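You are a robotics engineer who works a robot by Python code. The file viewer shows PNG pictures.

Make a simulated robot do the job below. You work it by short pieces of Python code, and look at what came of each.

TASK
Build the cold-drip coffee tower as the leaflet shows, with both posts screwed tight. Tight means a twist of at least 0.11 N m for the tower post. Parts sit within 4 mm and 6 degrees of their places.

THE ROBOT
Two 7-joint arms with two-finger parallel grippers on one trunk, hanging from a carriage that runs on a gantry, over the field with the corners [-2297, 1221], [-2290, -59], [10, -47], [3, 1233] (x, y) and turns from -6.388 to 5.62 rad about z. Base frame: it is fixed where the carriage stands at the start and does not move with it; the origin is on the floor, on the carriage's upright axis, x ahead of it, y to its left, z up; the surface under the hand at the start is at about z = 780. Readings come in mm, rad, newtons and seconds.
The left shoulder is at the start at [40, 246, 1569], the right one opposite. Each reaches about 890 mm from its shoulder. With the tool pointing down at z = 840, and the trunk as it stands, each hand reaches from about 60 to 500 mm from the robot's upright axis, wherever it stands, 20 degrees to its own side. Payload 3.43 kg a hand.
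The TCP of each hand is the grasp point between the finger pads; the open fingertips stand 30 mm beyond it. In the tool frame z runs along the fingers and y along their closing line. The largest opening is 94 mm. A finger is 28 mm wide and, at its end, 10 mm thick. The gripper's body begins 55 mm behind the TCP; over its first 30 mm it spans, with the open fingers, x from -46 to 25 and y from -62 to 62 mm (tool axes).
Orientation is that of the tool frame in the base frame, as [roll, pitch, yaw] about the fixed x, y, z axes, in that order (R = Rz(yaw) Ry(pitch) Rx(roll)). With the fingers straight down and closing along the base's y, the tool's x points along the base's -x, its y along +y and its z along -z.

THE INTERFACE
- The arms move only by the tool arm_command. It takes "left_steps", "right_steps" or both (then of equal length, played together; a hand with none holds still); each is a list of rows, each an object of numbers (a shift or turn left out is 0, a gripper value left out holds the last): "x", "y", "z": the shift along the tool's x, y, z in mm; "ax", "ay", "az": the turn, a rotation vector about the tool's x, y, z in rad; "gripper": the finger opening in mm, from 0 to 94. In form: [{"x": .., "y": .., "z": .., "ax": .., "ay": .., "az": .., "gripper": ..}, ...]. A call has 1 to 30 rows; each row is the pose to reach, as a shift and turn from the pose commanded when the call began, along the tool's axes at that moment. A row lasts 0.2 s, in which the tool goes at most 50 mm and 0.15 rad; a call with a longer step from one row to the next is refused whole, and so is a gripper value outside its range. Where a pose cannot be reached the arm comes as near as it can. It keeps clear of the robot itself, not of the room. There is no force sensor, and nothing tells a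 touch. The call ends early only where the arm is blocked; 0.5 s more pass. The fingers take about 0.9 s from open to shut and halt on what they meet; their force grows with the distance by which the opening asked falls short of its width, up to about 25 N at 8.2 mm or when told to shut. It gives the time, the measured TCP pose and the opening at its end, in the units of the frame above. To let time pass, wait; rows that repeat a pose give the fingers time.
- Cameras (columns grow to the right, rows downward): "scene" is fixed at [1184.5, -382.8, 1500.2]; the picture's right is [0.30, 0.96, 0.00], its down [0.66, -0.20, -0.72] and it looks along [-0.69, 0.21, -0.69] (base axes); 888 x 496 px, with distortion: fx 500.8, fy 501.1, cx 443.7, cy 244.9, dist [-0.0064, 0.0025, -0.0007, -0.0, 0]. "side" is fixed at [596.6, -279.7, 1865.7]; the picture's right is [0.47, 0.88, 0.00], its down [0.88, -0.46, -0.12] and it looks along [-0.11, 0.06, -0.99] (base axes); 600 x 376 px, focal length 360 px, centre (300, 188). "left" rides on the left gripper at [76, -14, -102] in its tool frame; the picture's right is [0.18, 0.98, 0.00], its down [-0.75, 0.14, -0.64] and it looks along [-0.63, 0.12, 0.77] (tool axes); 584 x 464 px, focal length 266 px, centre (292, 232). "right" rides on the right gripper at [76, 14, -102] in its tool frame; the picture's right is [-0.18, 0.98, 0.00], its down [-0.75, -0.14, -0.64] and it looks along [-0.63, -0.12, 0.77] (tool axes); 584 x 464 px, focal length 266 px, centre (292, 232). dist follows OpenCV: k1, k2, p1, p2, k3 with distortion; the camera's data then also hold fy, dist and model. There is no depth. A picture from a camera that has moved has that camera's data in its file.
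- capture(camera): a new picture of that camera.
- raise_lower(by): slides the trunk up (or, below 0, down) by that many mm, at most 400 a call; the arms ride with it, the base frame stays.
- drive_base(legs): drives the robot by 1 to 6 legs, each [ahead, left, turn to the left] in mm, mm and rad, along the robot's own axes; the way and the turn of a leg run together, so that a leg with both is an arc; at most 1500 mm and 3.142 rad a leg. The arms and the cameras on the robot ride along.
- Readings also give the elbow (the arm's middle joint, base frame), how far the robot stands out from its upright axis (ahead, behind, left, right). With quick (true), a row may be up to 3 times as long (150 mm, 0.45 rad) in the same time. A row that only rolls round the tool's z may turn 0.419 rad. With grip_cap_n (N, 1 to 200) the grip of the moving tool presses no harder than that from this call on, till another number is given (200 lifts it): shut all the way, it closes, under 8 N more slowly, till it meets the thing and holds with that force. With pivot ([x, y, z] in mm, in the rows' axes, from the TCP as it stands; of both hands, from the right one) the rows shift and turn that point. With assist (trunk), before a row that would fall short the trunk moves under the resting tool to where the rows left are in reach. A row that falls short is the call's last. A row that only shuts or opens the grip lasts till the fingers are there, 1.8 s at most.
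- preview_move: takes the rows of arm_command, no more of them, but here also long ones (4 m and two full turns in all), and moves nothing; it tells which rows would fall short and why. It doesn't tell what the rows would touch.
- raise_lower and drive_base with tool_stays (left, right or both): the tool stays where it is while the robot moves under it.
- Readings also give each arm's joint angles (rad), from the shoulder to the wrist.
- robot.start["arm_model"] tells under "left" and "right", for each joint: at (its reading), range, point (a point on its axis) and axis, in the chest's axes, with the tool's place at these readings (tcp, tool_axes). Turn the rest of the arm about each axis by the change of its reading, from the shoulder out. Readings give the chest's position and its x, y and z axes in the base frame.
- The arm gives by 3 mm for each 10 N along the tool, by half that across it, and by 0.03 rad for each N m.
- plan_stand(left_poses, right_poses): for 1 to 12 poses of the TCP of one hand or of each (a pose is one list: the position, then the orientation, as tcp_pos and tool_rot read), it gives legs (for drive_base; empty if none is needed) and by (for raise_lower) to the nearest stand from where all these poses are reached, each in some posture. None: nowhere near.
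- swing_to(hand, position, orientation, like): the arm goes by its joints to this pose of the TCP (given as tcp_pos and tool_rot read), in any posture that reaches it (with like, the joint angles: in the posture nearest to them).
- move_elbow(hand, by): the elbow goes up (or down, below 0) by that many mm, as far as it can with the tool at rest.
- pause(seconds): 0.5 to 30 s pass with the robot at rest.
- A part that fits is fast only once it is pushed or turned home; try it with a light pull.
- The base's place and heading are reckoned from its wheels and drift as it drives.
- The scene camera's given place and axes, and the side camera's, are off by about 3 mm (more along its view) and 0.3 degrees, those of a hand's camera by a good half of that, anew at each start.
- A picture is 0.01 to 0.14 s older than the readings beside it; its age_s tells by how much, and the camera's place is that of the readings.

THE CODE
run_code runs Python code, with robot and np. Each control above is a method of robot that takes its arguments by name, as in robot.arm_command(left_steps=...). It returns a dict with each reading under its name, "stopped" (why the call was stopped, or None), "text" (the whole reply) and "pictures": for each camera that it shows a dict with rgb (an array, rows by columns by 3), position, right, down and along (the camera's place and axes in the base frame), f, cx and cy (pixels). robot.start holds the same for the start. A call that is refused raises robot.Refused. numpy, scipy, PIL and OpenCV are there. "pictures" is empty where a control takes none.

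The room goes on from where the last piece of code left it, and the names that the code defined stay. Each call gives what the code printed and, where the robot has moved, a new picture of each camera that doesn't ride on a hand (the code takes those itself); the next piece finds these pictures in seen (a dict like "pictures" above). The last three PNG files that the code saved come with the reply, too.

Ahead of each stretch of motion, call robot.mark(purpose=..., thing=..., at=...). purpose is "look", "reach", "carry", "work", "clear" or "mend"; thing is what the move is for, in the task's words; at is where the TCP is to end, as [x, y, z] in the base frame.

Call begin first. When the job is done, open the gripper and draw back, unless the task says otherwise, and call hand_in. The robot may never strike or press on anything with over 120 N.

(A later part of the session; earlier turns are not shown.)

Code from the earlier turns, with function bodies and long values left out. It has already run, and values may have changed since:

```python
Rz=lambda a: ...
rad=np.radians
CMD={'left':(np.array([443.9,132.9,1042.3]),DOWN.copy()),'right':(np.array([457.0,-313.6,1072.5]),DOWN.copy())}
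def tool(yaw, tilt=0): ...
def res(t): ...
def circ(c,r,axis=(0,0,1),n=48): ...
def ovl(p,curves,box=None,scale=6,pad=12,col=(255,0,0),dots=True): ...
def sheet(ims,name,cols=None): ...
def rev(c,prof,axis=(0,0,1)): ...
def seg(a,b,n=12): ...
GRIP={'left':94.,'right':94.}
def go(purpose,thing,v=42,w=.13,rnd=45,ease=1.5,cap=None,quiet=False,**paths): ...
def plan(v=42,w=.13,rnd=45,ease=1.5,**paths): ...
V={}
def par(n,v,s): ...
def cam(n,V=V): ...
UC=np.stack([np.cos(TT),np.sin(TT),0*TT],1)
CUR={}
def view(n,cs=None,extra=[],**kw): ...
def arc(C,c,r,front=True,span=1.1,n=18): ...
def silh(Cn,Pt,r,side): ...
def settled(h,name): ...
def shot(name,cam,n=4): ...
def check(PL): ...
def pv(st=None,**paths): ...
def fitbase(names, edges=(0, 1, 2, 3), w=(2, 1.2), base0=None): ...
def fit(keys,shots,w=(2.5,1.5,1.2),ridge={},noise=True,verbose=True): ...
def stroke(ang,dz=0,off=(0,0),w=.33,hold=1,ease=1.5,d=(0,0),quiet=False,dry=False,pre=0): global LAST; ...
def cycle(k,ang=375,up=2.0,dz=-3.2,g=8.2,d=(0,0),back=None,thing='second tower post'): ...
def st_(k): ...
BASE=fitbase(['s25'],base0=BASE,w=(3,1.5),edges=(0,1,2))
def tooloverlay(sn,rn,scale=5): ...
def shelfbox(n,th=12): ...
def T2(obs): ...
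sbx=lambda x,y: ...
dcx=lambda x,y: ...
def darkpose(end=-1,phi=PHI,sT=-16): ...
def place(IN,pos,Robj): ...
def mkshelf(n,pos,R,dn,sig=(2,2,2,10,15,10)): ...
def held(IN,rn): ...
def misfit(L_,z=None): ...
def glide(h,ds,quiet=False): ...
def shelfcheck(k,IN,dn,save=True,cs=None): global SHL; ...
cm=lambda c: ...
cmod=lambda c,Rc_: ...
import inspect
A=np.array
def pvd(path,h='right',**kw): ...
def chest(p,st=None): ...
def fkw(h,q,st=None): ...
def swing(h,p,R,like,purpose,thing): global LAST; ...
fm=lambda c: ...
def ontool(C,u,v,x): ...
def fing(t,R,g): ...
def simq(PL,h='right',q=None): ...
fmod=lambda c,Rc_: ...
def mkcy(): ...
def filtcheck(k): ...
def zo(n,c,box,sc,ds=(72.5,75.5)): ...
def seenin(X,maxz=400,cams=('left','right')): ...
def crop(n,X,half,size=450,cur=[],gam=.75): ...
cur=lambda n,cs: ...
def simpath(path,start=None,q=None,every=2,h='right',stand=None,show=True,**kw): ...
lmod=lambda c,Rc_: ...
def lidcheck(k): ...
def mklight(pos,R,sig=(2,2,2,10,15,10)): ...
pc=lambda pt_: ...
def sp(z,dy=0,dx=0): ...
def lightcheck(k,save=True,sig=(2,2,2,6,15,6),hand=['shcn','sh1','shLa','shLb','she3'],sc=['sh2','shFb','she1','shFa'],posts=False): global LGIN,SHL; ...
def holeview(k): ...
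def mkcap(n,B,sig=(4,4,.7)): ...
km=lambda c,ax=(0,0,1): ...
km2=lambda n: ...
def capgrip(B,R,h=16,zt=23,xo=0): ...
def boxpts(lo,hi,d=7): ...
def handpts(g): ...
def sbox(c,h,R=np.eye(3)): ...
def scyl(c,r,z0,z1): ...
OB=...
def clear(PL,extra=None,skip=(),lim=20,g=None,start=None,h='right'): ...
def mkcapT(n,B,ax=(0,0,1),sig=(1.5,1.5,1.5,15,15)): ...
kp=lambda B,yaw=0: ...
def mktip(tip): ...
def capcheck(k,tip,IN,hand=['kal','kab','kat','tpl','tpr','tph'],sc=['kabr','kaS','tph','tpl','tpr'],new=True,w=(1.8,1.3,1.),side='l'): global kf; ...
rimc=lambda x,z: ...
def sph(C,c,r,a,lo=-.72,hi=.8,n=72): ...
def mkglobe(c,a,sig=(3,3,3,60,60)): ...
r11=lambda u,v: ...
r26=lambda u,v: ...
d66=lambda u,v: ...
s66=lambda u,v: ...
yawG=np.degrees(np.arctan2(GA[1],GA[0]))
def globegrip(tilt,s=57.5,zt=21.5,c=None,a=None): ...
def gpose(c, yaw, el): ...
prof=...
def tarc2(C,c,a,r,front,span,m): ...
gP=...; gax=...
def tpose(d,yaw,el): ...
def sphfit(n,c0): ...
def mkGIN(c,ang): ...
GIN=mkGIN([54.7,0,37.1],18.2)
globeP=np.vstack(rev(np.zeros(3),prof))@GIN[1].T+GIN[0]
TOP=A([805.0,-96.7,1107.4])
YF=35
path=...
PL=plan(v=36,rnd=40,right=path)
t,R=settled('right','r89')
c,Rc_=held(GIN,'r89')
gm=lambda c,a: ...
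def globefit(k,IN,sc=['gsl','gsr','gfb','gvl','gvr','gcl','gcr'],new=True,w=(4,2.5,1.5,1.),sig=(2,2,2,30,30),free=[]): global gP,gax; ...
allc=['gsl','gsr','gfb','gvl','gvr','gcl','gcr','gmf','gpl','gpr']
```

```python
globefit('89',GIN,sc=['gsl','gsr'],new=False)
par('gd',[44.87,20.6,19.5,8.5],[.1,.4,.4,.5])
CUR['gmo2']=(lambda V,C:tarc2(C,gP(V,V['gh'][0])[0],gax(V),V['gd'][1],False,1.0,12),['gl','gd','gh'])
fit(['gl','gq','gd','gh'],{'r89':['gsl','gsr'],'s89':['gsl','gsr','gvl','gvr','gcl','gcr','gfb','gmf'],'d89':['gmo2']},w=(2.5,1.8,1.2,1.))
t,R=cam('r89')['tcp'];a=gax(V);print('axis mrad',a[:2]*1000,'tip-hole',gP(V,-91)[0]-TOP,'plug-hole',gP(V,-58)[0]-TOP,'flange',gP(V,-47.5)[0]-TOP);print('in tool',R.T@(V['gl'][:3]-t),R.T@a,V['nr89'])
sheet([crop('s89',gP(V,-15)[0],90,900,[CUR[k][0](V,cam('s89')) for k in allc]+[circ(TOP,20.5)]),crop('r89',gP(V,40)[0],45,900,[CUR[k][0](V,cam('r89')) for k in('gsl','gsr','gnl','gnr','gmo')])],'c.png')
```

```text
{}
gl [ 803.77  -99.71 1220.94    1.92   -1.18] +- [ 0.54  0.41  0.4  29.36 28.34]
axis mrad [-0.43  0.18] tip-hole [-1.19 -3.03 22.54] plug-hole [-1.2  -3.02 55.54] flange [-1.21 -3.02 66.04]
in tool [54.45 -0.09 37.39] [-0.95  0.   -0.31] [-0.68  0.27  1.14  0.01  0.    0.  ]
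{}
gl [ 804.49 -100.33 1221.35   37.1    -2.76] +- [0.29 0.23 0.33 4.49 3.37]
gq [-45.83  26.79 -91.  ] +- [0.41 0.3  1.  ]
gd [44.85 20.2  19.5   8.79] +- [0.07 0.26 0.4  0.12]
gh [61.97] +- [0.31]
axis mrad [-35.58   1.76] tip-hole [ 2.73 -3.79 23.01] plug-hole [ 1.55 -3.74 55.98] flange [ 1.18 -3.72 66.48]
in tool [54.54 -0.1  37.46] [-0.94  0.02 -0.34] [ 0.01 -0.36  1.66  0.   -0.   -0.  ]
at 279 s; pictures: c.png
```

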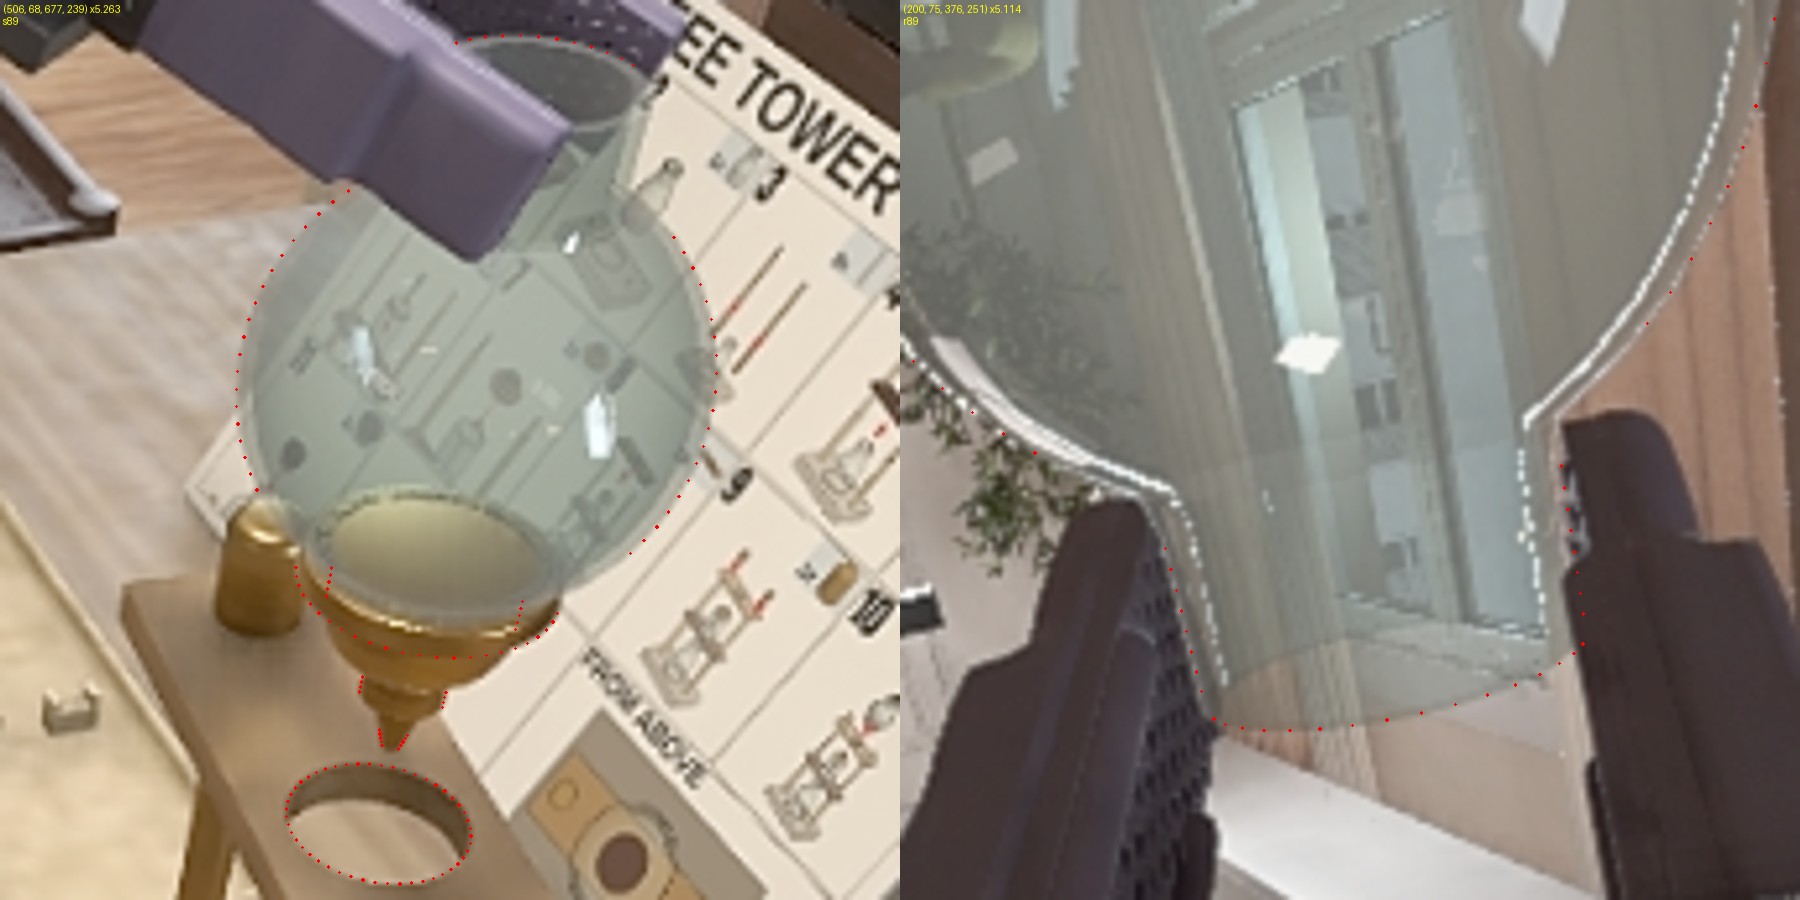

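```python
src=inspect.getsource(mkglobe).replace("def mkglobe(c,a,sig=(3,3,3,60,60)):","def mkglobe(c,a,sig=(3,3,3,60,60),ey=None):").replace("e2=np.cross(a0,e1)","e1=e1 if ey is None else unit(np.cross(a0,ey));e2=np.cross(a0,e1)")
exec(src)
par('gd',[44.85,20.4,19.5,8.8],[.05,.2,.4,.1]);par('gq',[-45.8,26.8,-91.],[.7,.3,1.]);par('gh',[62.],[.5])
def globefit(k,IN,sc=['gsl','gsr','gfb','gvl','gvr','gcl','gcr','gmf'],new=True,w=(2.5,1.5,1.),free=[]):
    global gax,gP
    if new:settled('right','r'+k);shot('s'+k,'scene');shot('d'+k,'side')
    par('nr'+k,np.zeros(6),[1.2,1.2,1.2,.5,.5,.5]);c,Rc_=held(IN,'r'+k);gax,gP=mkglobe(c,Rc_[:,2],(2,2,2,25,3),ey=Rc_[:,1])
    fit('gl',{'r'+k:['gsl','gsr'],'s'+k:['gsl','gsr']},w=(3.5,2),verbose=False)
    fit(['gl']+free,{'r'+k:['gsl','gsr'],'s'+k:sc},w=w)
    t,R=cam('r'+k)['tcp'];a=gax(V);at=R.T@a;print('axis mrad',a[:2]*1000,'tip-hole',gP(V,-91)[0]-TOP,'plug-hole',gP(V,-58)[0]-TOP,'flange',gP(V,V['gq'][0])[0]-TOP);print('in tool',R.T@(V['gl'][:3]-t),np.degrees(np.arctan2(-at[2],-at[0])),V['nr'+k])
    sheet([crop('s'+k,gP(V,-15)[0],90,950,[CUR[x][0](V,cam('s'+k)) for x in sc]+[circ(TOP,20.5,n=24)]),crop('s'+k,gP(V,-55)[0],42,950,[CUR[x][0](V,cam('s'+k)) for x in sc]+[circ(TOP,20.5,n=24)])],'c.png')
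    return mkGIN(R.T@(V['gl'][:3]-t),np.degrees(np.arctan2(-at[2],-at[0])))
G2=globefit('89',mkGIN([54.5,-.1,37.4],19.3),new=False,free=['gq','gh'])
```

```text
gl [ 803.99  -99.86 1221.13    0.72    0.05] +- [ 0.55  0.41  0.4  24.7   3.  ]
{}
gl [ 804.87 -100.57 1221.29    2.48   -4.63] +- [0.5  0.38 0.38 2.08 2.75]
gq [-45.6   26.85 -91.  ] +- [0.34 0.21 1.  ]
gh [62.28] +- [0.23]
axis mrad [-18.9   -9.68] tip-hole [ 1.59 -2.99 22.91] plug-hole [ 0.97 -3.31 55.9 ] flange [ 0.73 -3.43 68.3 ]
in tool [54.48 -0.09 37.35] 19.441672390341793 [ 0.46 -0.57  1.51 -0.   -0.01 -0.  ]
at 279 s; pictures: c.png
```

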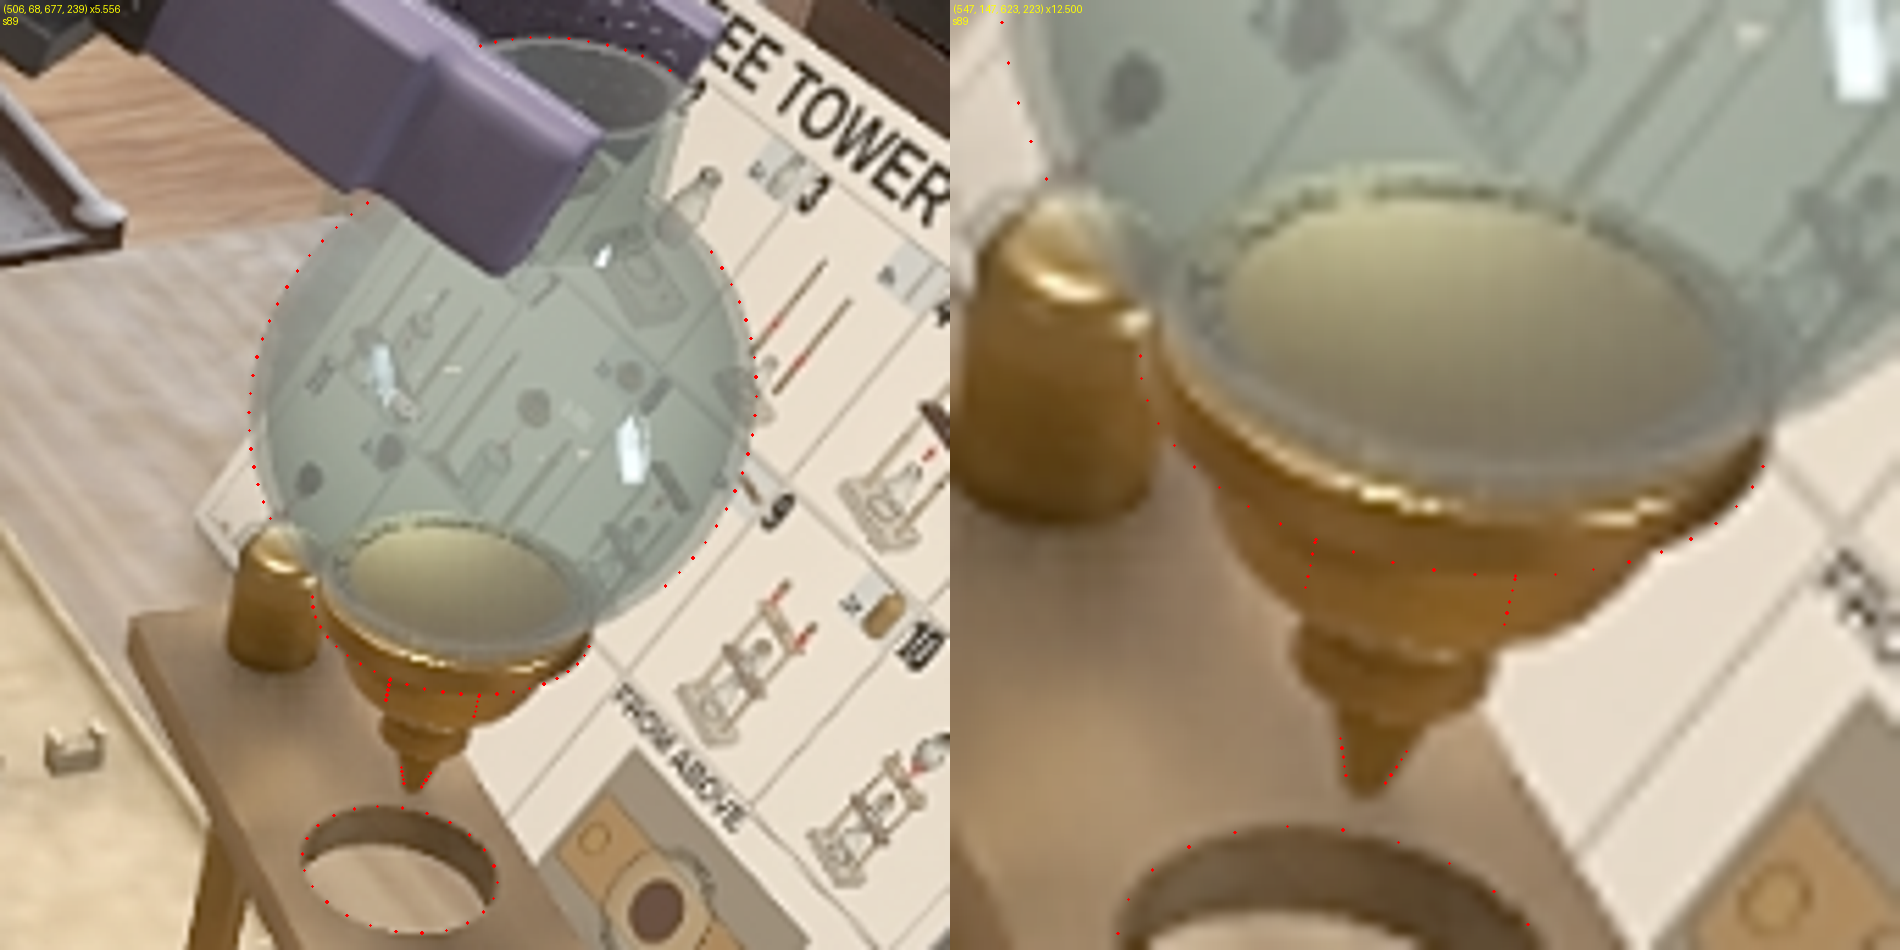

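```python
GIN=G2;t,R=cam('r89')['tcp'];p0,R0=CMD['right'];ep=t-p0;eR=R@R0.T
def gcmd(z,d=(0,0)):
    p,R=gpose(TOP+[d[0],d[1],z],YF,90);return p-ep,eR.T@R
go('carry','globe',v=13,rnd=8,right=[gcmd(100,(0,-.3)),gcmd(66,(0,-.3))])
G3=globefit('90',GIN,sc=['gsl','gsr','gfb','gmf'])
```

```text
right tcp [ 790.7 -103.4 1235.7] err [-0.57 -0.74  0.26] rot [1. 2. 4.] grip 41.3 q [ 0.58  1.78 -1.38  1.85  0.46 -0.31  1.66] chest 1493.0 t 280.6
r90 tcp [ 790.84 -103.24 1235.67] err [-0.43 -0.58  0.23] rot [1.06 0.19 2.87]
gl [ 804.61  -94.25 1172.67   -1.66    0.02] +- [ 0.56  0.43  0.46 24.67  3.  ]
{}
gl [ 804.84  -94.4  1172.62    0.88    0.  ] +- [0.45 0.35 0.36 6.54 2.87]
axis mrad [-2.01 -0.58] tip-hole [  0.03   2.35 -25.78] plug-hole [-0.04  2.33  7.22] flange [-0.06  2.32 19.62]
in tool [54.68 -0.09 37.36] 19.492322464001646 [-0.07 -0.87  0.93 -0.01 -0.   -0.  ]
at 281 s; pictures: scene, side, c.png
```

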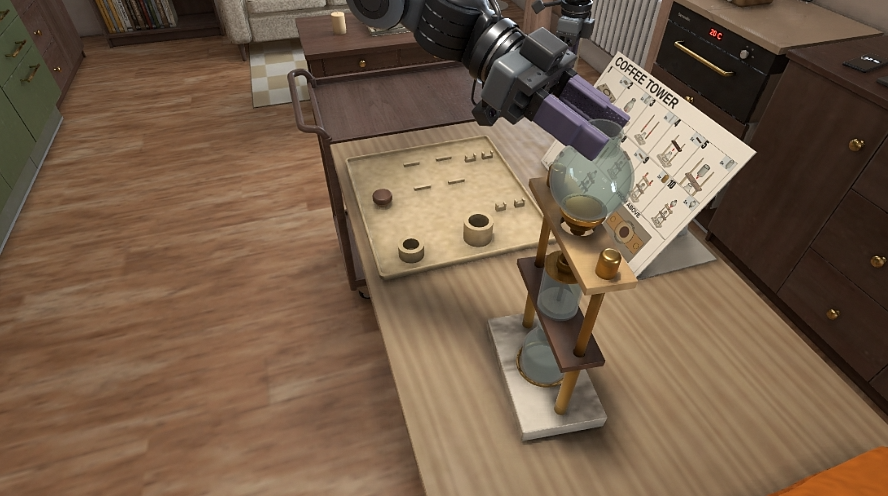

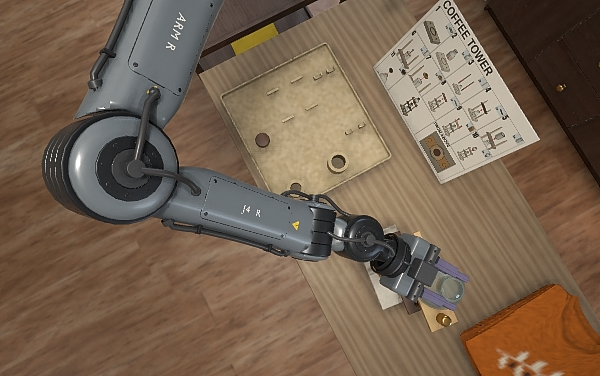

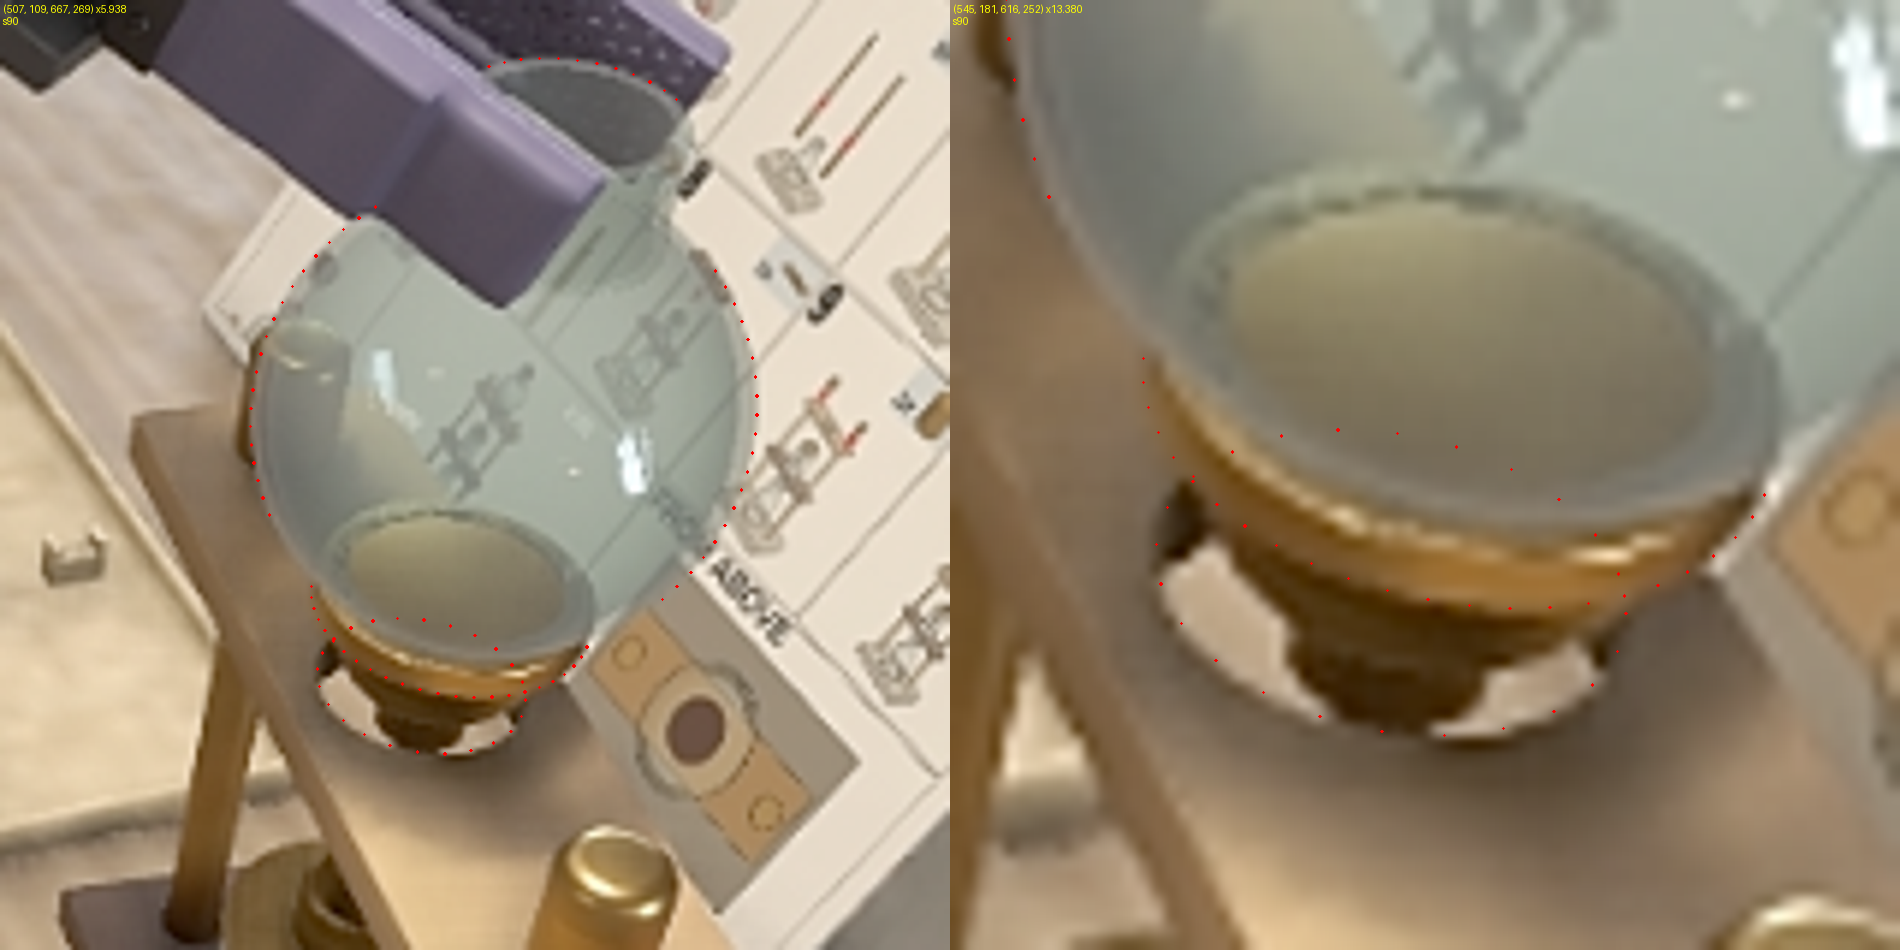

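```python
glide('right',[(0,-0.7,-1.5),(0,-1.3,-3.5),(0,-1.3,-4.5)])
G3=globefit('91',GIN,sc=['gsl','gsr','gfb','gmf'])
```

```text
right tcp [ 790.  -105.2 1231.7] err [-1.27 -1.24  0.76] rot [1. 2. 4.] grip 41.3 q [ 0.57  1.77 -1.38  1.84  0.47 -0.3   1.66] chest 1493.0 t 281.5
r91 tcp [ 790.58 -105.28 1231.15] err [-0.68 -1.32  0.21] rot [1.43 1.66 2.35]
gl [ 804.59  -96.15 1168.47   -2.      0.  ] +- [ 0.57  0.45  0.49 24.77  3.  ]
{}
gl [ 804.84  -96.25 1168.36    5.67   -0.57] +- [0.46 0.35 0.37 6.62 2.87]
axis mrad [-4.79 -3.22] tip-hole [  0.28   0.74 -30.04] plug-hole [0.12 0.64 2.96] flange [ 0.06  0.6  15.36]
in tool [54.56 -0.09 37.37] 19.766357402990387 [ 0.23 -0.73  1.09 -0.01 -0.01 -0.  ]
at 282 s; pictures: scene, side, c.png
```

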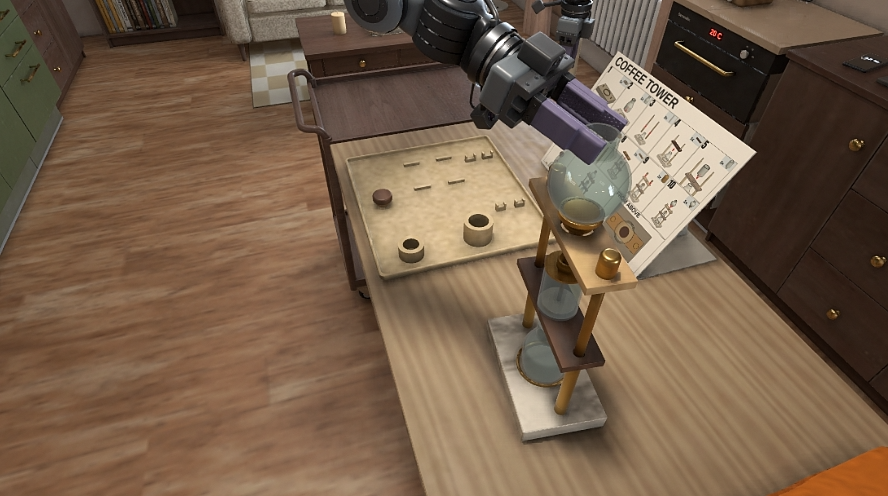

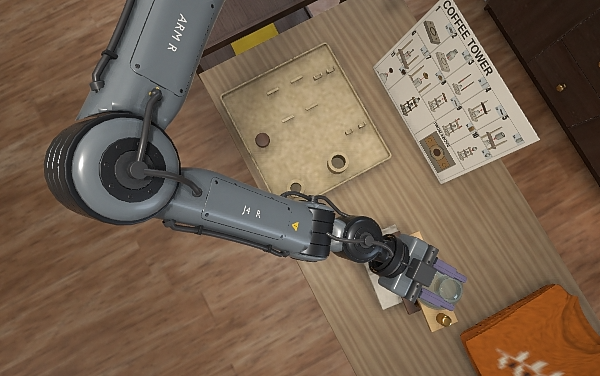

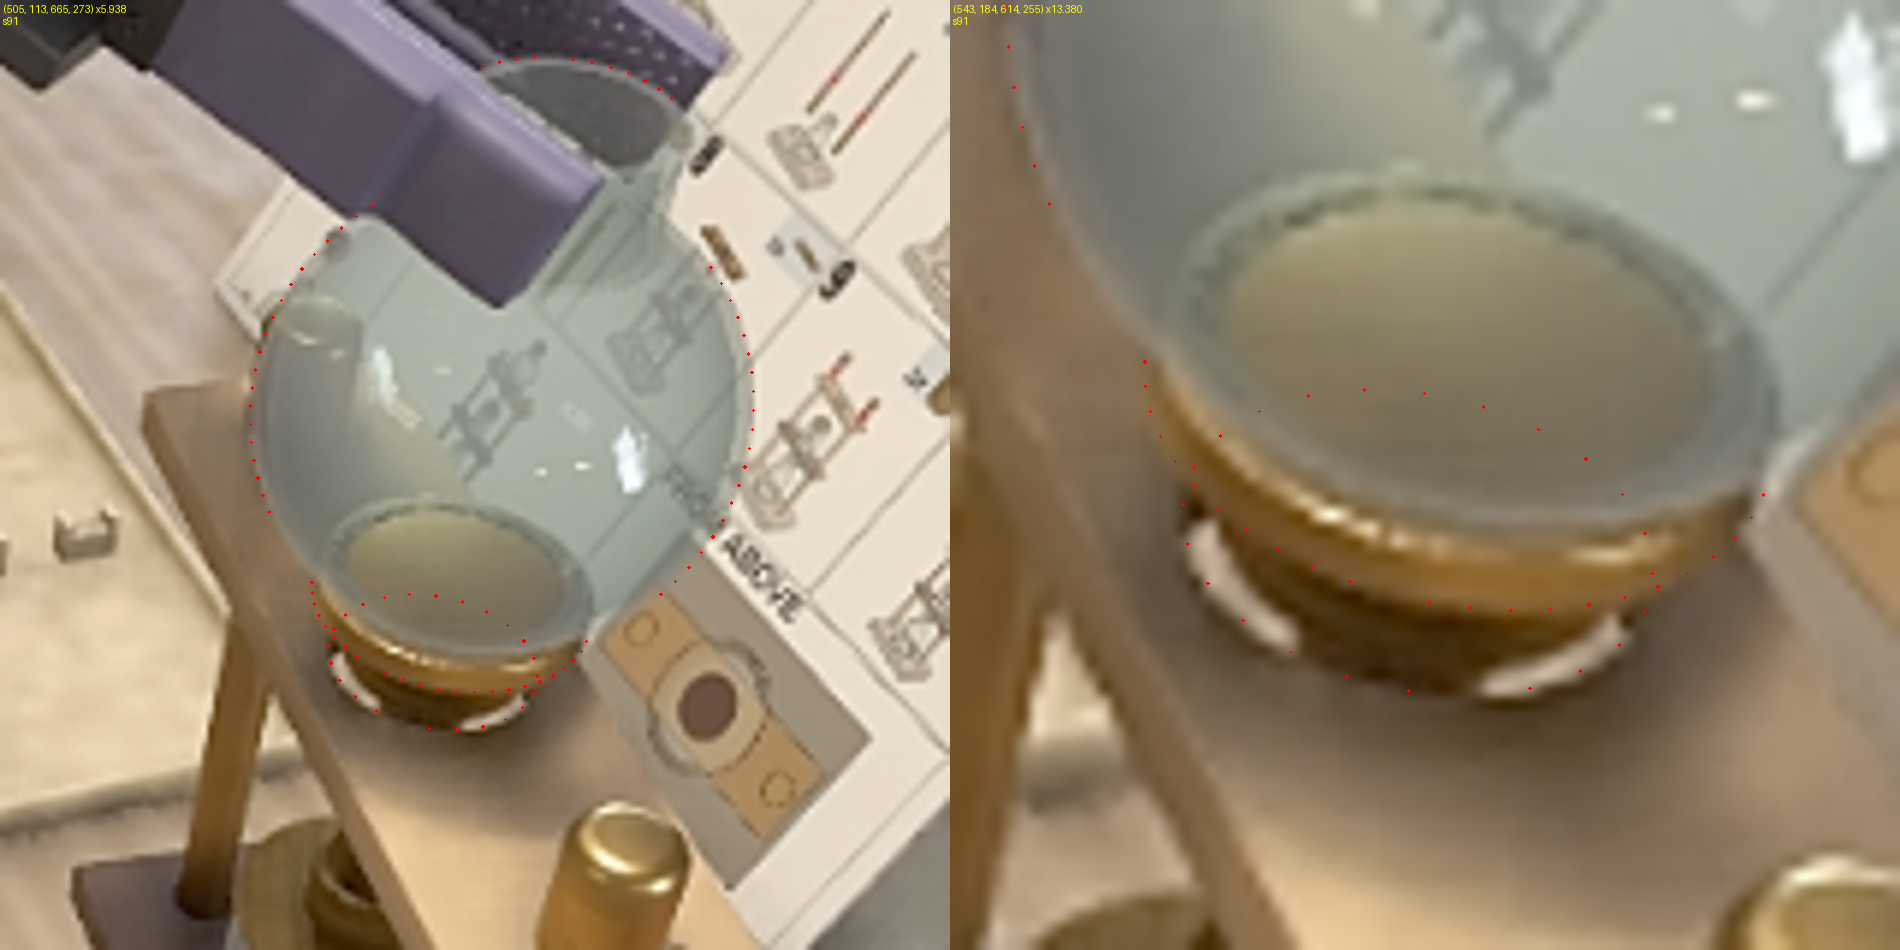

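```python
glide('right',[(0,-0.2,-2),(0,-0.3,-5.5),(0,-0.3,-9.5),(0,-0.3,-13),(0,-0.3,-15.5),(0,-0.3,-17)])
G3=globefit('92',GIN,sc=['gsl','gsr','gfb','gmf'])
print('base',fitbase(['s92'],base0=BASE,edges=(0,1,2)))
```

```text
right tcp [ 790.4 -106.3 1216.5] err [-0.87 -2.04  2.56] rot [ 5. -0.  1.] grip 41.3 q [ 0.56  1.74 -1.41  1.81  0.51 -0.3   1.64] chest 1493.1 t 282.9
r92 tcp [ 790.48 -106.22 1216.68] err [-0.79 -1.96  2.74] rot [ 5.49 -0.37  1.13]
gl [ 804.13  -96.27 1153.78   -2.58    0.09] +- [ 0.56  0.43  0.52 24.74  3.  ]
{}
gl [ 804.87  -96.69 1153.92   -3.     -1.28] +- [0.46 0.35 0.39 6.58 2.86]
axis mrad [-0.13 -1.73] tip-hole [ -0.12   0.17 -44.48] plug-hole [ -0.12   0.11 -11.48] flange [-0.13  0.09  0.92]
in tool [54.67 -0.07 36.93] 19.269540962341893 [ 0.59 -0.22  1.01 -0.   -0.01 -0.  ]
base [ 803.8   -96.55  808.73 -109.12]
at 283 s; pictures: scene, side, c.png
```

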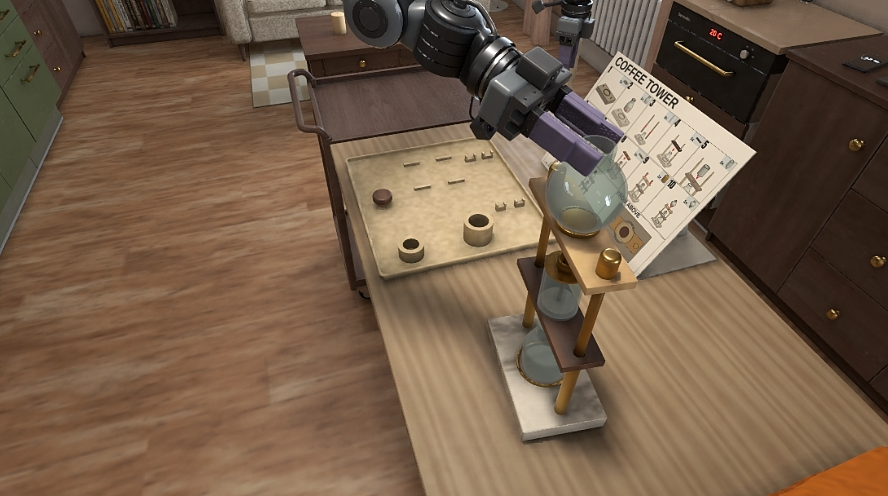

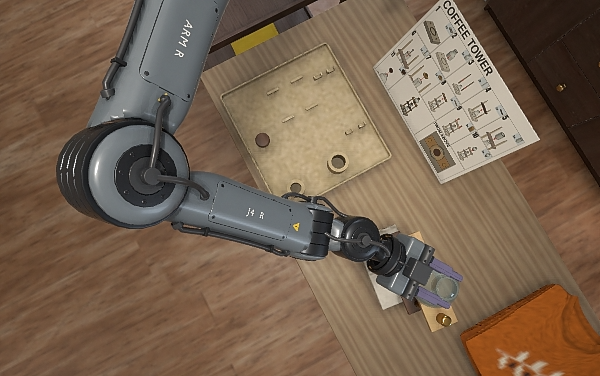

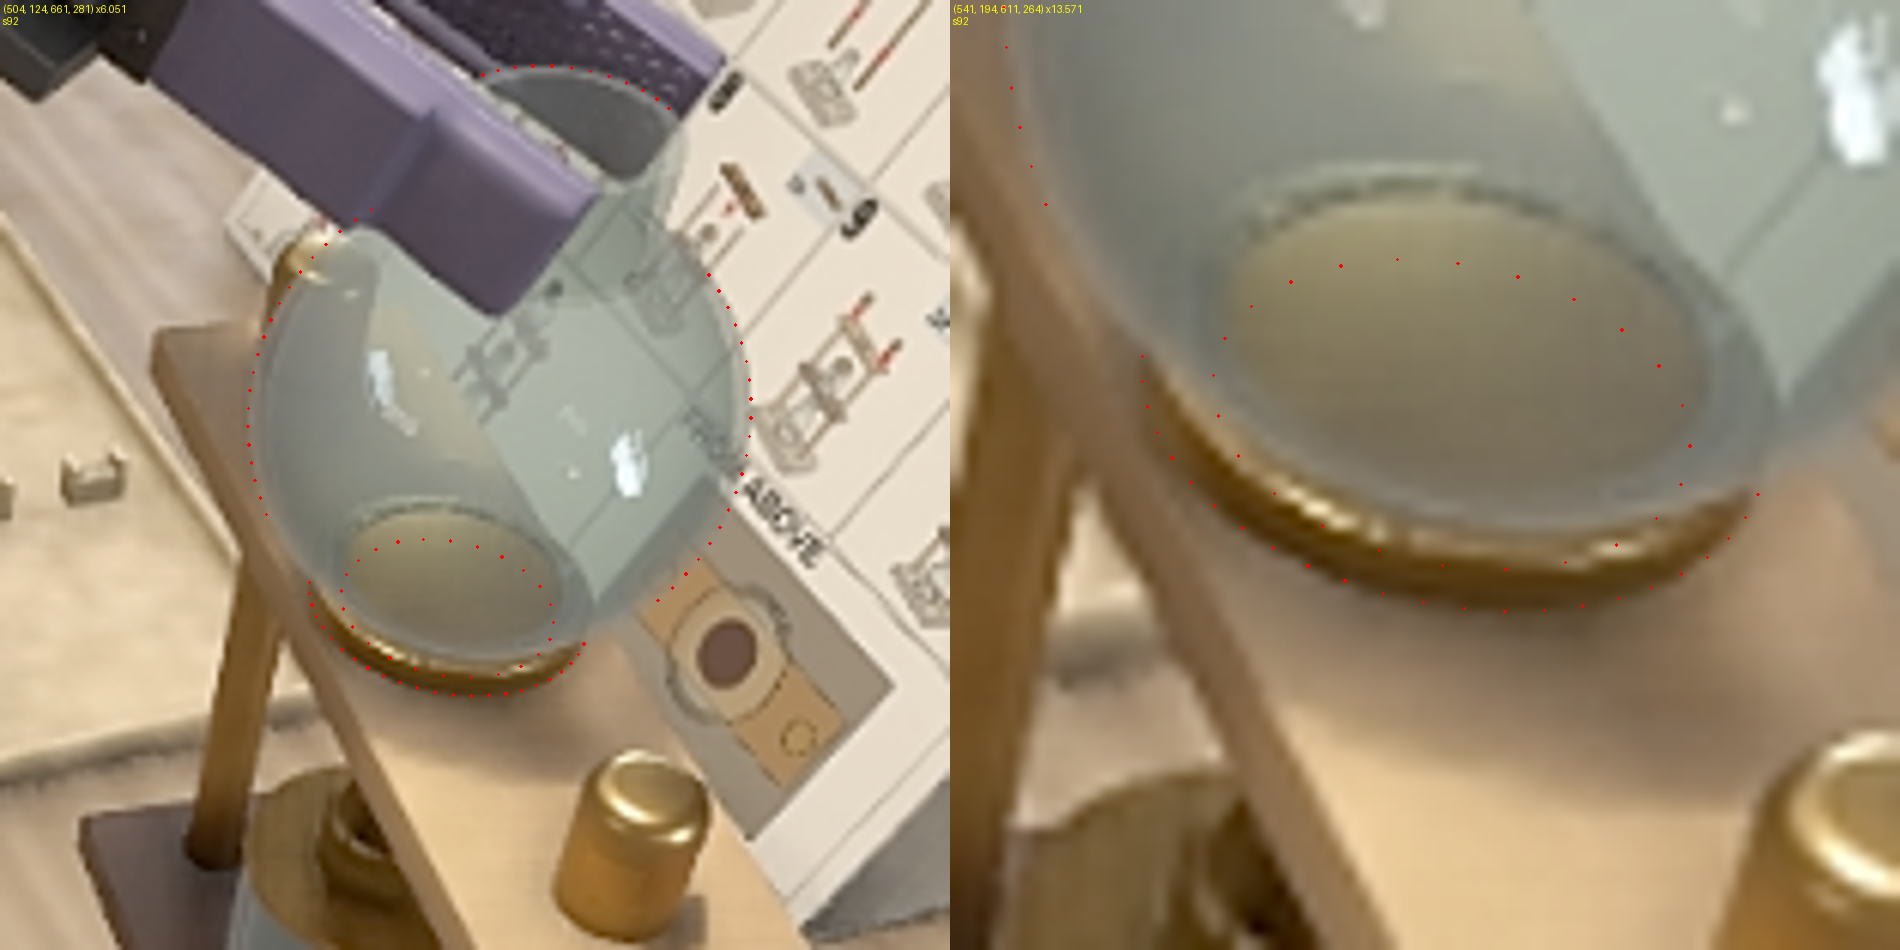

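```python
MOUTH=A([804.9,-96.7,1216.1])
ST=A([304,-251,805.]);a=sorted(seenin(ST,420),key=lambda x:x[1]);print(a)
sheet([crop(n,ST,38,475) for n in [x[0] for x in a[:6]]+['s92','d92']],'c.png',4)
```

```text
[('r61', 189, [253.0, 269.0]), ('l8', 310, [38.0, 99.0]), ('r35', 313, [229.0, 259.0]), ('r36', 313, [231.0, 259.0]), ('r51', 317, [128.0, 285.0]), ('r34', 328, [225.0, 207.0])]
at 283 s; pictures: c.png
```

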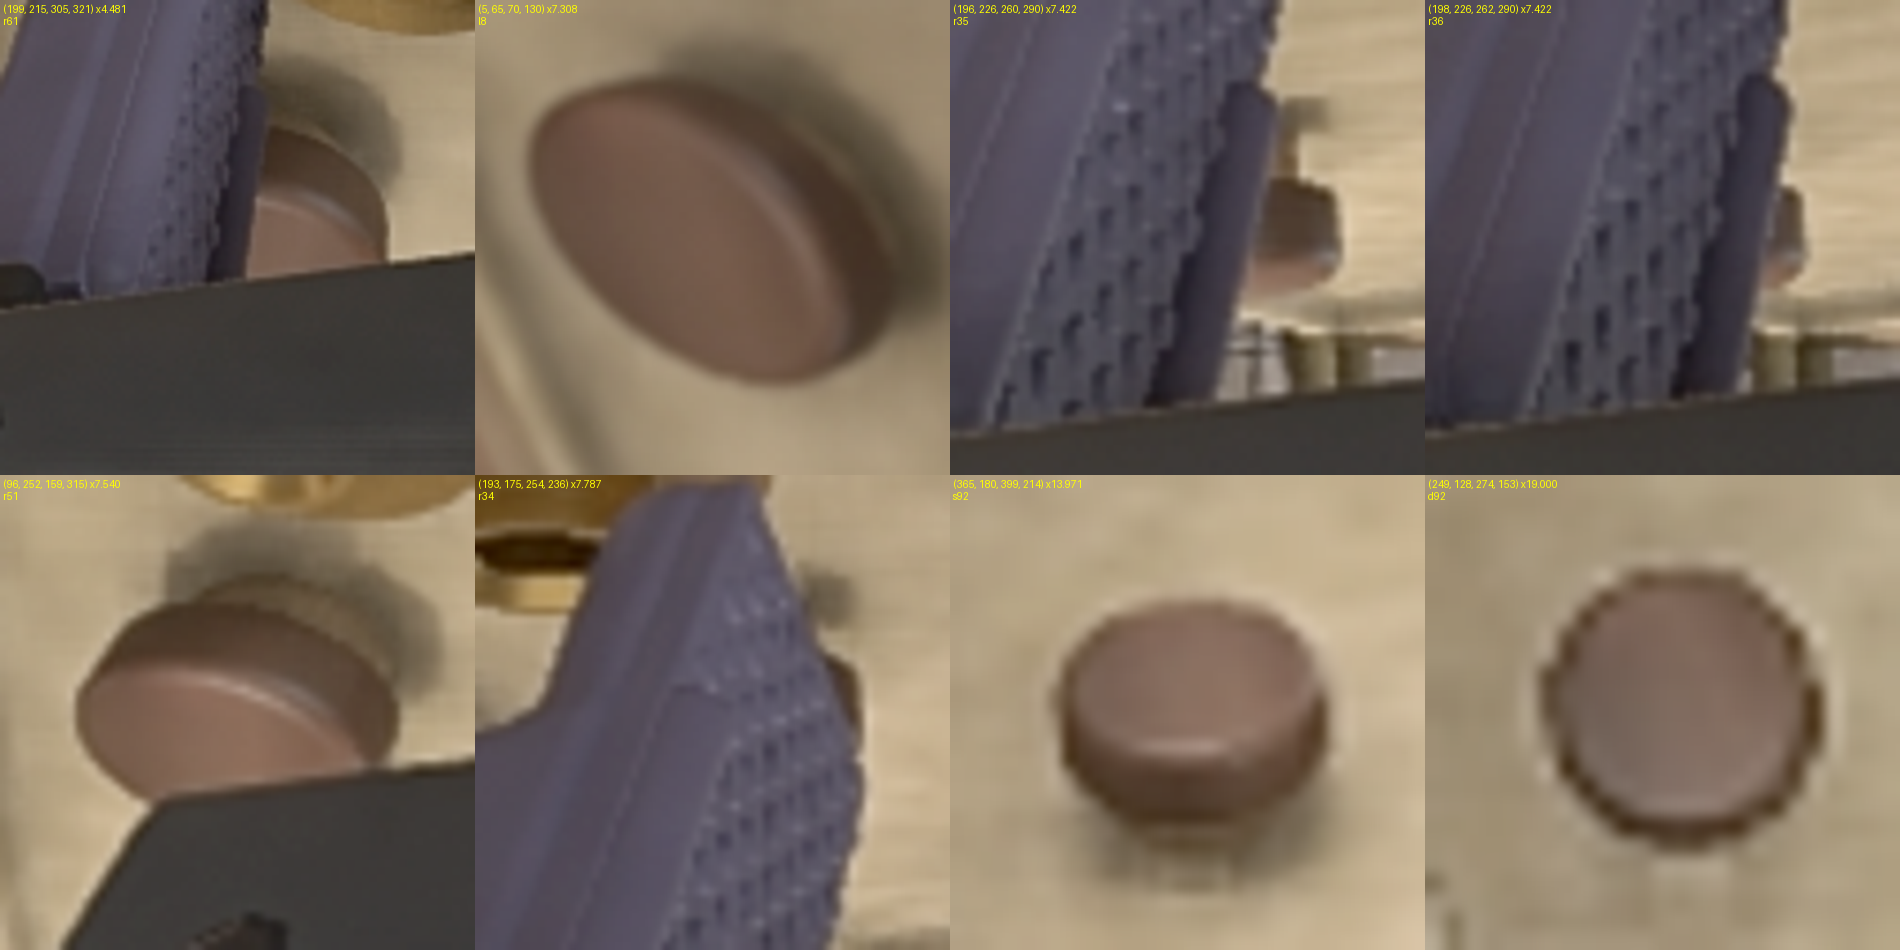

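```python
par('sd',[21.5,13.,16.5],[2,3,2])   # head radius, head height, cork radius
def mkstop(B,sig=(3,3,4)):  # B: centre of the head's underside
    par('sp_',B,sig)
    CUR['stb']=(lambda V,C:arc(C,V['sp_'],V['sd'][0],True,1.4,24),['sp_','sd'])
    CUR['stt']=(lambda V,C:arc(C,V['sp_']+[0,0,V['sd'][1]],V['sd'][0]-1.2,False,1.2,20),['sp_','sd'])
    CUR['sto']=(lambda V,C:V['sp_']+[0,0,V['sd'][1]/2]+UC*V['sd'][0],['sp_','sd'])
    for s,k in((1,'l'),(-1,'r')):CUR['st'+k]=(lambda V,C,s=s:silh(C,seg(V['sp_']+[0,0,1],V['sp_']+[0,0,V['sd'][1]-3],6),V['sd'][0],s),['sp_','sd'])
    CUR['stc']=(lambda V,C:arc(C,np.r_[V['sp_'][:2],786.2],V['sd'][2],True,.9,14),['sp_','sd'])
mkstop([303.5,-251,801.])
fit(['sp_','sd'],{'r51':['stb','stl','str','stc'],'l8':['stb','stt','stl','str'],'s92':['stb','stt','stl','str'],'d92':['sto']},w=(3,2,1.2,1),noise=False)
sheet([crop(n,ST,38,475,[CUR[c][0](V,cam(n)) for c in('stb','stt','stl','str','stc')]) for n in ['r61','l8','r35','r51','s92','d92']],'c.png',3)
```

```text
{}
sp_ [ 302.65 -250.33  800.01] +- [0.09 0.1  0.19]
sd [21.69 11.66 13.58] +- [0.06 0.28 0.26]
at 283 s; pictures: c.png
```

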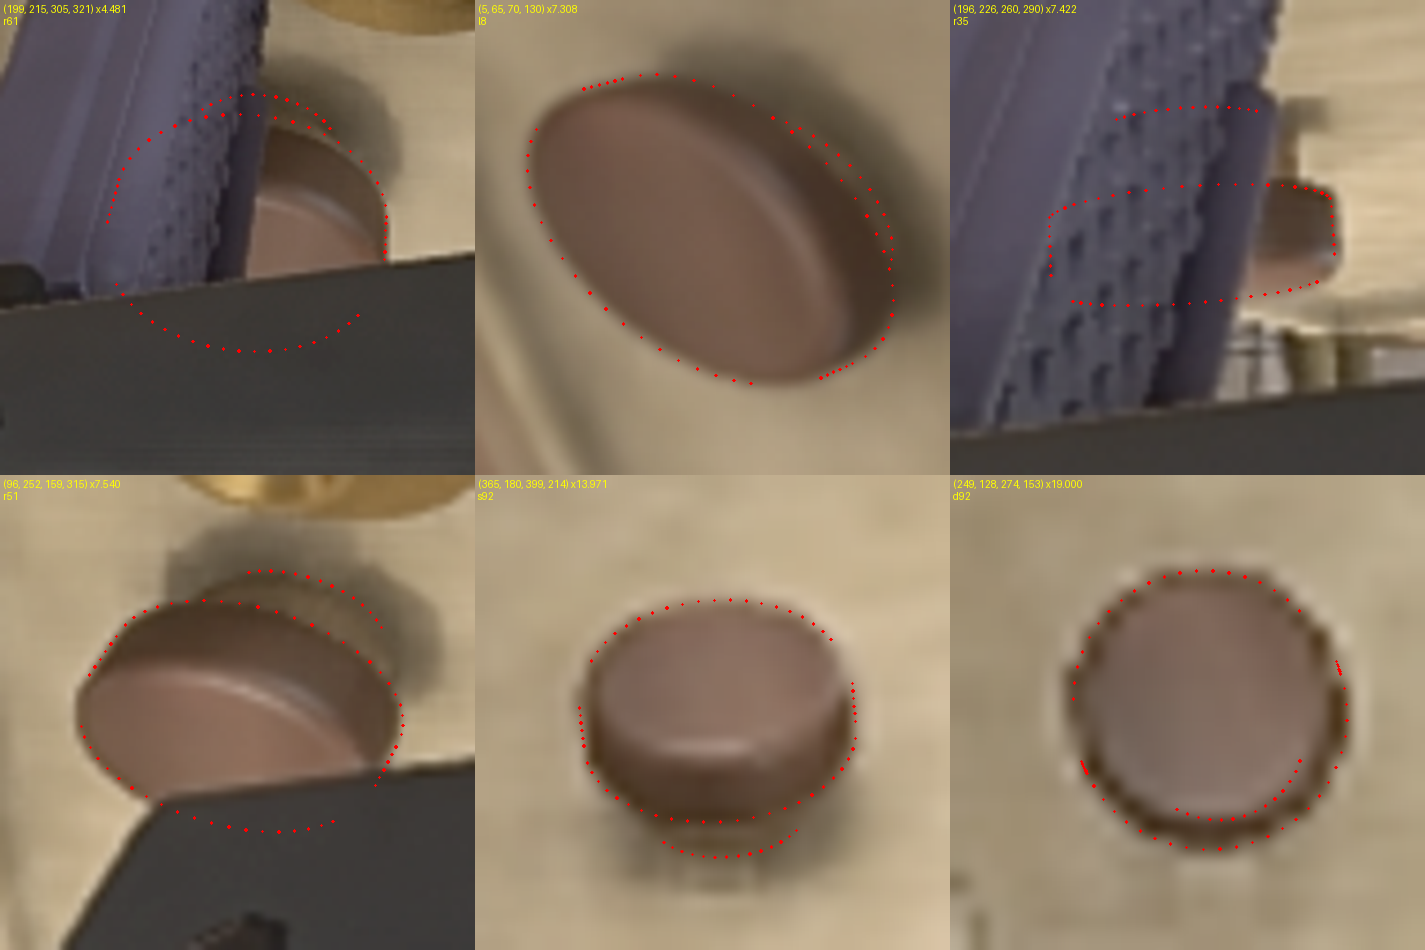

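```python
SB=V['sp_'].copy();GCs=A([804.9,-96.7,1153.9])
OB['globe']=lambda P:np.linalg.norm(P-GCs,axis=1)-44.9;OB['neck']=scyl(MOUTH,20.7,1190,1216.1);OB['stopper']=scyl(SB,21.7,800,812)
def stgrip(B,R):return A(B,float)+[0,0,1.3]-R[:,2]*29.3,R
Rs_=tool(30,28);gs=stgrip(SB,Rs_)[0]
p0,R0=CMD['right'];keep=(CMD['right'],GRIP['right']);pa=p0+[0,0,2.3];CMD['right']=(pa,R0);GRIP['right']=62.
path=[(pa-R0[:,2]*62+[0,0,6],R0,62),(A([600,-230,1180.]),tool(32,52),62),(A([380,-270,980.]),tool(30,30),62),(gs+[0,0,70],Rs_,62),(gs,Rs_,62)]
PL,q=simpath(path,every=2,v=45,rnd=35);clear(PL,lim=25);CMD['right'],GRIP['right']=keep;print(res(check(PL)[1]))
SIN=(Rs_.T@(SB-gs),Rs_.T);stP=np.vstack(rev(np.zeros(3),[(-14,13.6),(-10,16.5),(0,21.7),(12,21.7)]))@SIN[1].T+SIN[0]
stp=lambda B,yaw=0:place(SIN,B,Rz(rad(yaw)))
back=[(gs+[0,0,60],Rs_),stp([560,-230,1030]),stp(MOUTH+[-75,-50,32],-5),stp(MOUTH+[-5,-3,30],-10),stp(MOUTH+[0,0,20],-10),stp(MOUTH,-10)]
PL2,q2=simpath(back,start=(gs,Rs_),q=q,every=2,rnd=35,v=42);clear(PL2,stP,skip=('stopper',),g=43,start=(gs,Rs_),lim=25)
al=PL['right'][::3]+PL['right'][-1:]+PL2['right'];print(len(al),res(pv(None,right=[x[:2] for x in al[-30:]])))
```

```text
[ 746. -135. 1236.] [ 0.53  1.89 -1.47  1.98  0.6  -0.32  1.62] [   5. -578.   67.] 0.0
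   [ 676. -181. 1213.] [ 0.46  2.01 -1.61  2.15  0.67 -0.33  1.6 ] [ -13. -566.  105.] 0.0
   [ 607. -224. 1181.] [ 0.39  2.07 -1.76  2.26  0.73 -0.32  1.55] [ -16. -558.  123.] 0.0
   [ 541. -241. 1127.] [ 0.34  1.95 -1.92  2.28  0.85 -0.37  1.42] [  -3. -572.   89.] 0.0
   [ 477. -252. 1068.] [ 0.3   1.75 -2.07  2.25  0.99 -0.45  1.32] [  15. -584.   29.] 0.0
   [ 413. -264. 1010.] [ 0.24  1.53 -2.16  2.17  1.12 -0.54  1.29] [  33. -584.  -44.] 0.0
   [ 349. -266.  951.] [ 0.15  1.26 -2.19  2.02  1.25 -0.65  1.27] [  41. -561. -128.] 0.0
   [ 294. -258.  885.] [ 0.06  1.   -2.16  1.79  1.28 -0.74  1.32] [  35. -518. -204.] 0.0
   [ 291. -257.  827.] [ 0.04  0.89 -2.12  1.56  1.13 -0.75  1.51] [  33. -493. -234.] 0.0
    ('fing', 'globe') (5.7, 1, [789.0, -106.0, 1218.0])
    ('fing', 'tray') (7.6, 18, [291.0, -257.0, 827.0])
    ('fing', 'neck') (8.7, 1, [789.0, -106.0, 1218.0])
    ('fing', 'stopper') (9.3, 18, [291.0, -257.0, 838.0])
    ('fing', 'table') (11.6, 18, [291.0, -257.0, 827.0])
ok
   [ 296. -257.  881.] [ 0.07  1.   -2.16  1.77  1.26 -0.74  1.34] [  36. -517. -205.] 0.0
   [ 358. -252.  932.] [ 0.2   1.25 -2.17  1.98  1.12 -0.69  1.35] [  49. -560. -132.] 0.0
   [ 426. -247.  977.] [ 0.35  1.52 -2.11  2.11  0.81 -0.61  1.46] [  40. -583.  -46.] 0.0
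   [ 494. -241. 1021.] [ 0.47  1.76 -1.96  2.17  0.44 -0.52  1.62] [  13. -584.   26.] 0.0
   [ 558. -231. 1071.] [ 0.56  1.92 -1.75  2.18  0.09 -0.42  1.78] [ -11. -575.   71.] 0.0
   [ 606. -208. 1132.] [ 0.63  2.01 -1.5   2.2  -0.24 -0.34  1.96] [ -27. -566.   96.] 0.0
   [ 654. -184. 1194.] [ 0.68  2.03 -1.25  2.16 -0.54 -0.24  2.11] [ -29. -563.  101.] 0.0
   [ 702. -160. 1255.] [ 0.7   1.96 -0.98  2.04 -0.82 -0.13  2.18] [ -15. -569.   92.] 0.0
   [ 766. -119. 1274.] [ 0.67  1.69 -0.7   1.78 -1.12 -0.2   2.16] [  47. -585.   30.] 0.0
   [ 792. -101. 1243.] [ 0.66  1.54 -0.67  1.64 -1.15 -0.28  2.09] [  77. -584.   -8.] 0.0
    ('held', 'neck') (-7.2, 20, [792.0, -101.0, 1250.0])
    ('fing', 'neck') (1.2, 20, [792.0, -101.0, 1243.0])
    ('held', 'tray') (2.4, 1, [291.0, -257.0, 831.0])
    ('held', 'globe') (5.2, 20, [792.0, -101.0, 1243.0])
    ('held', 'table') (6.4, 1, [291.0, -257.0, 831.0])
    ('fing', 'tray') (11.0, 1, [291.0, -257.0, 831.0])
    ('fing', 'table') (15.0, 1, [291.0, -257.0, 831.0])
    ('fing', 'globe') (17.0, 20, [792.0, -101.0, 1243.0])
27 ok
at 283 s; pictures: scene, side
```

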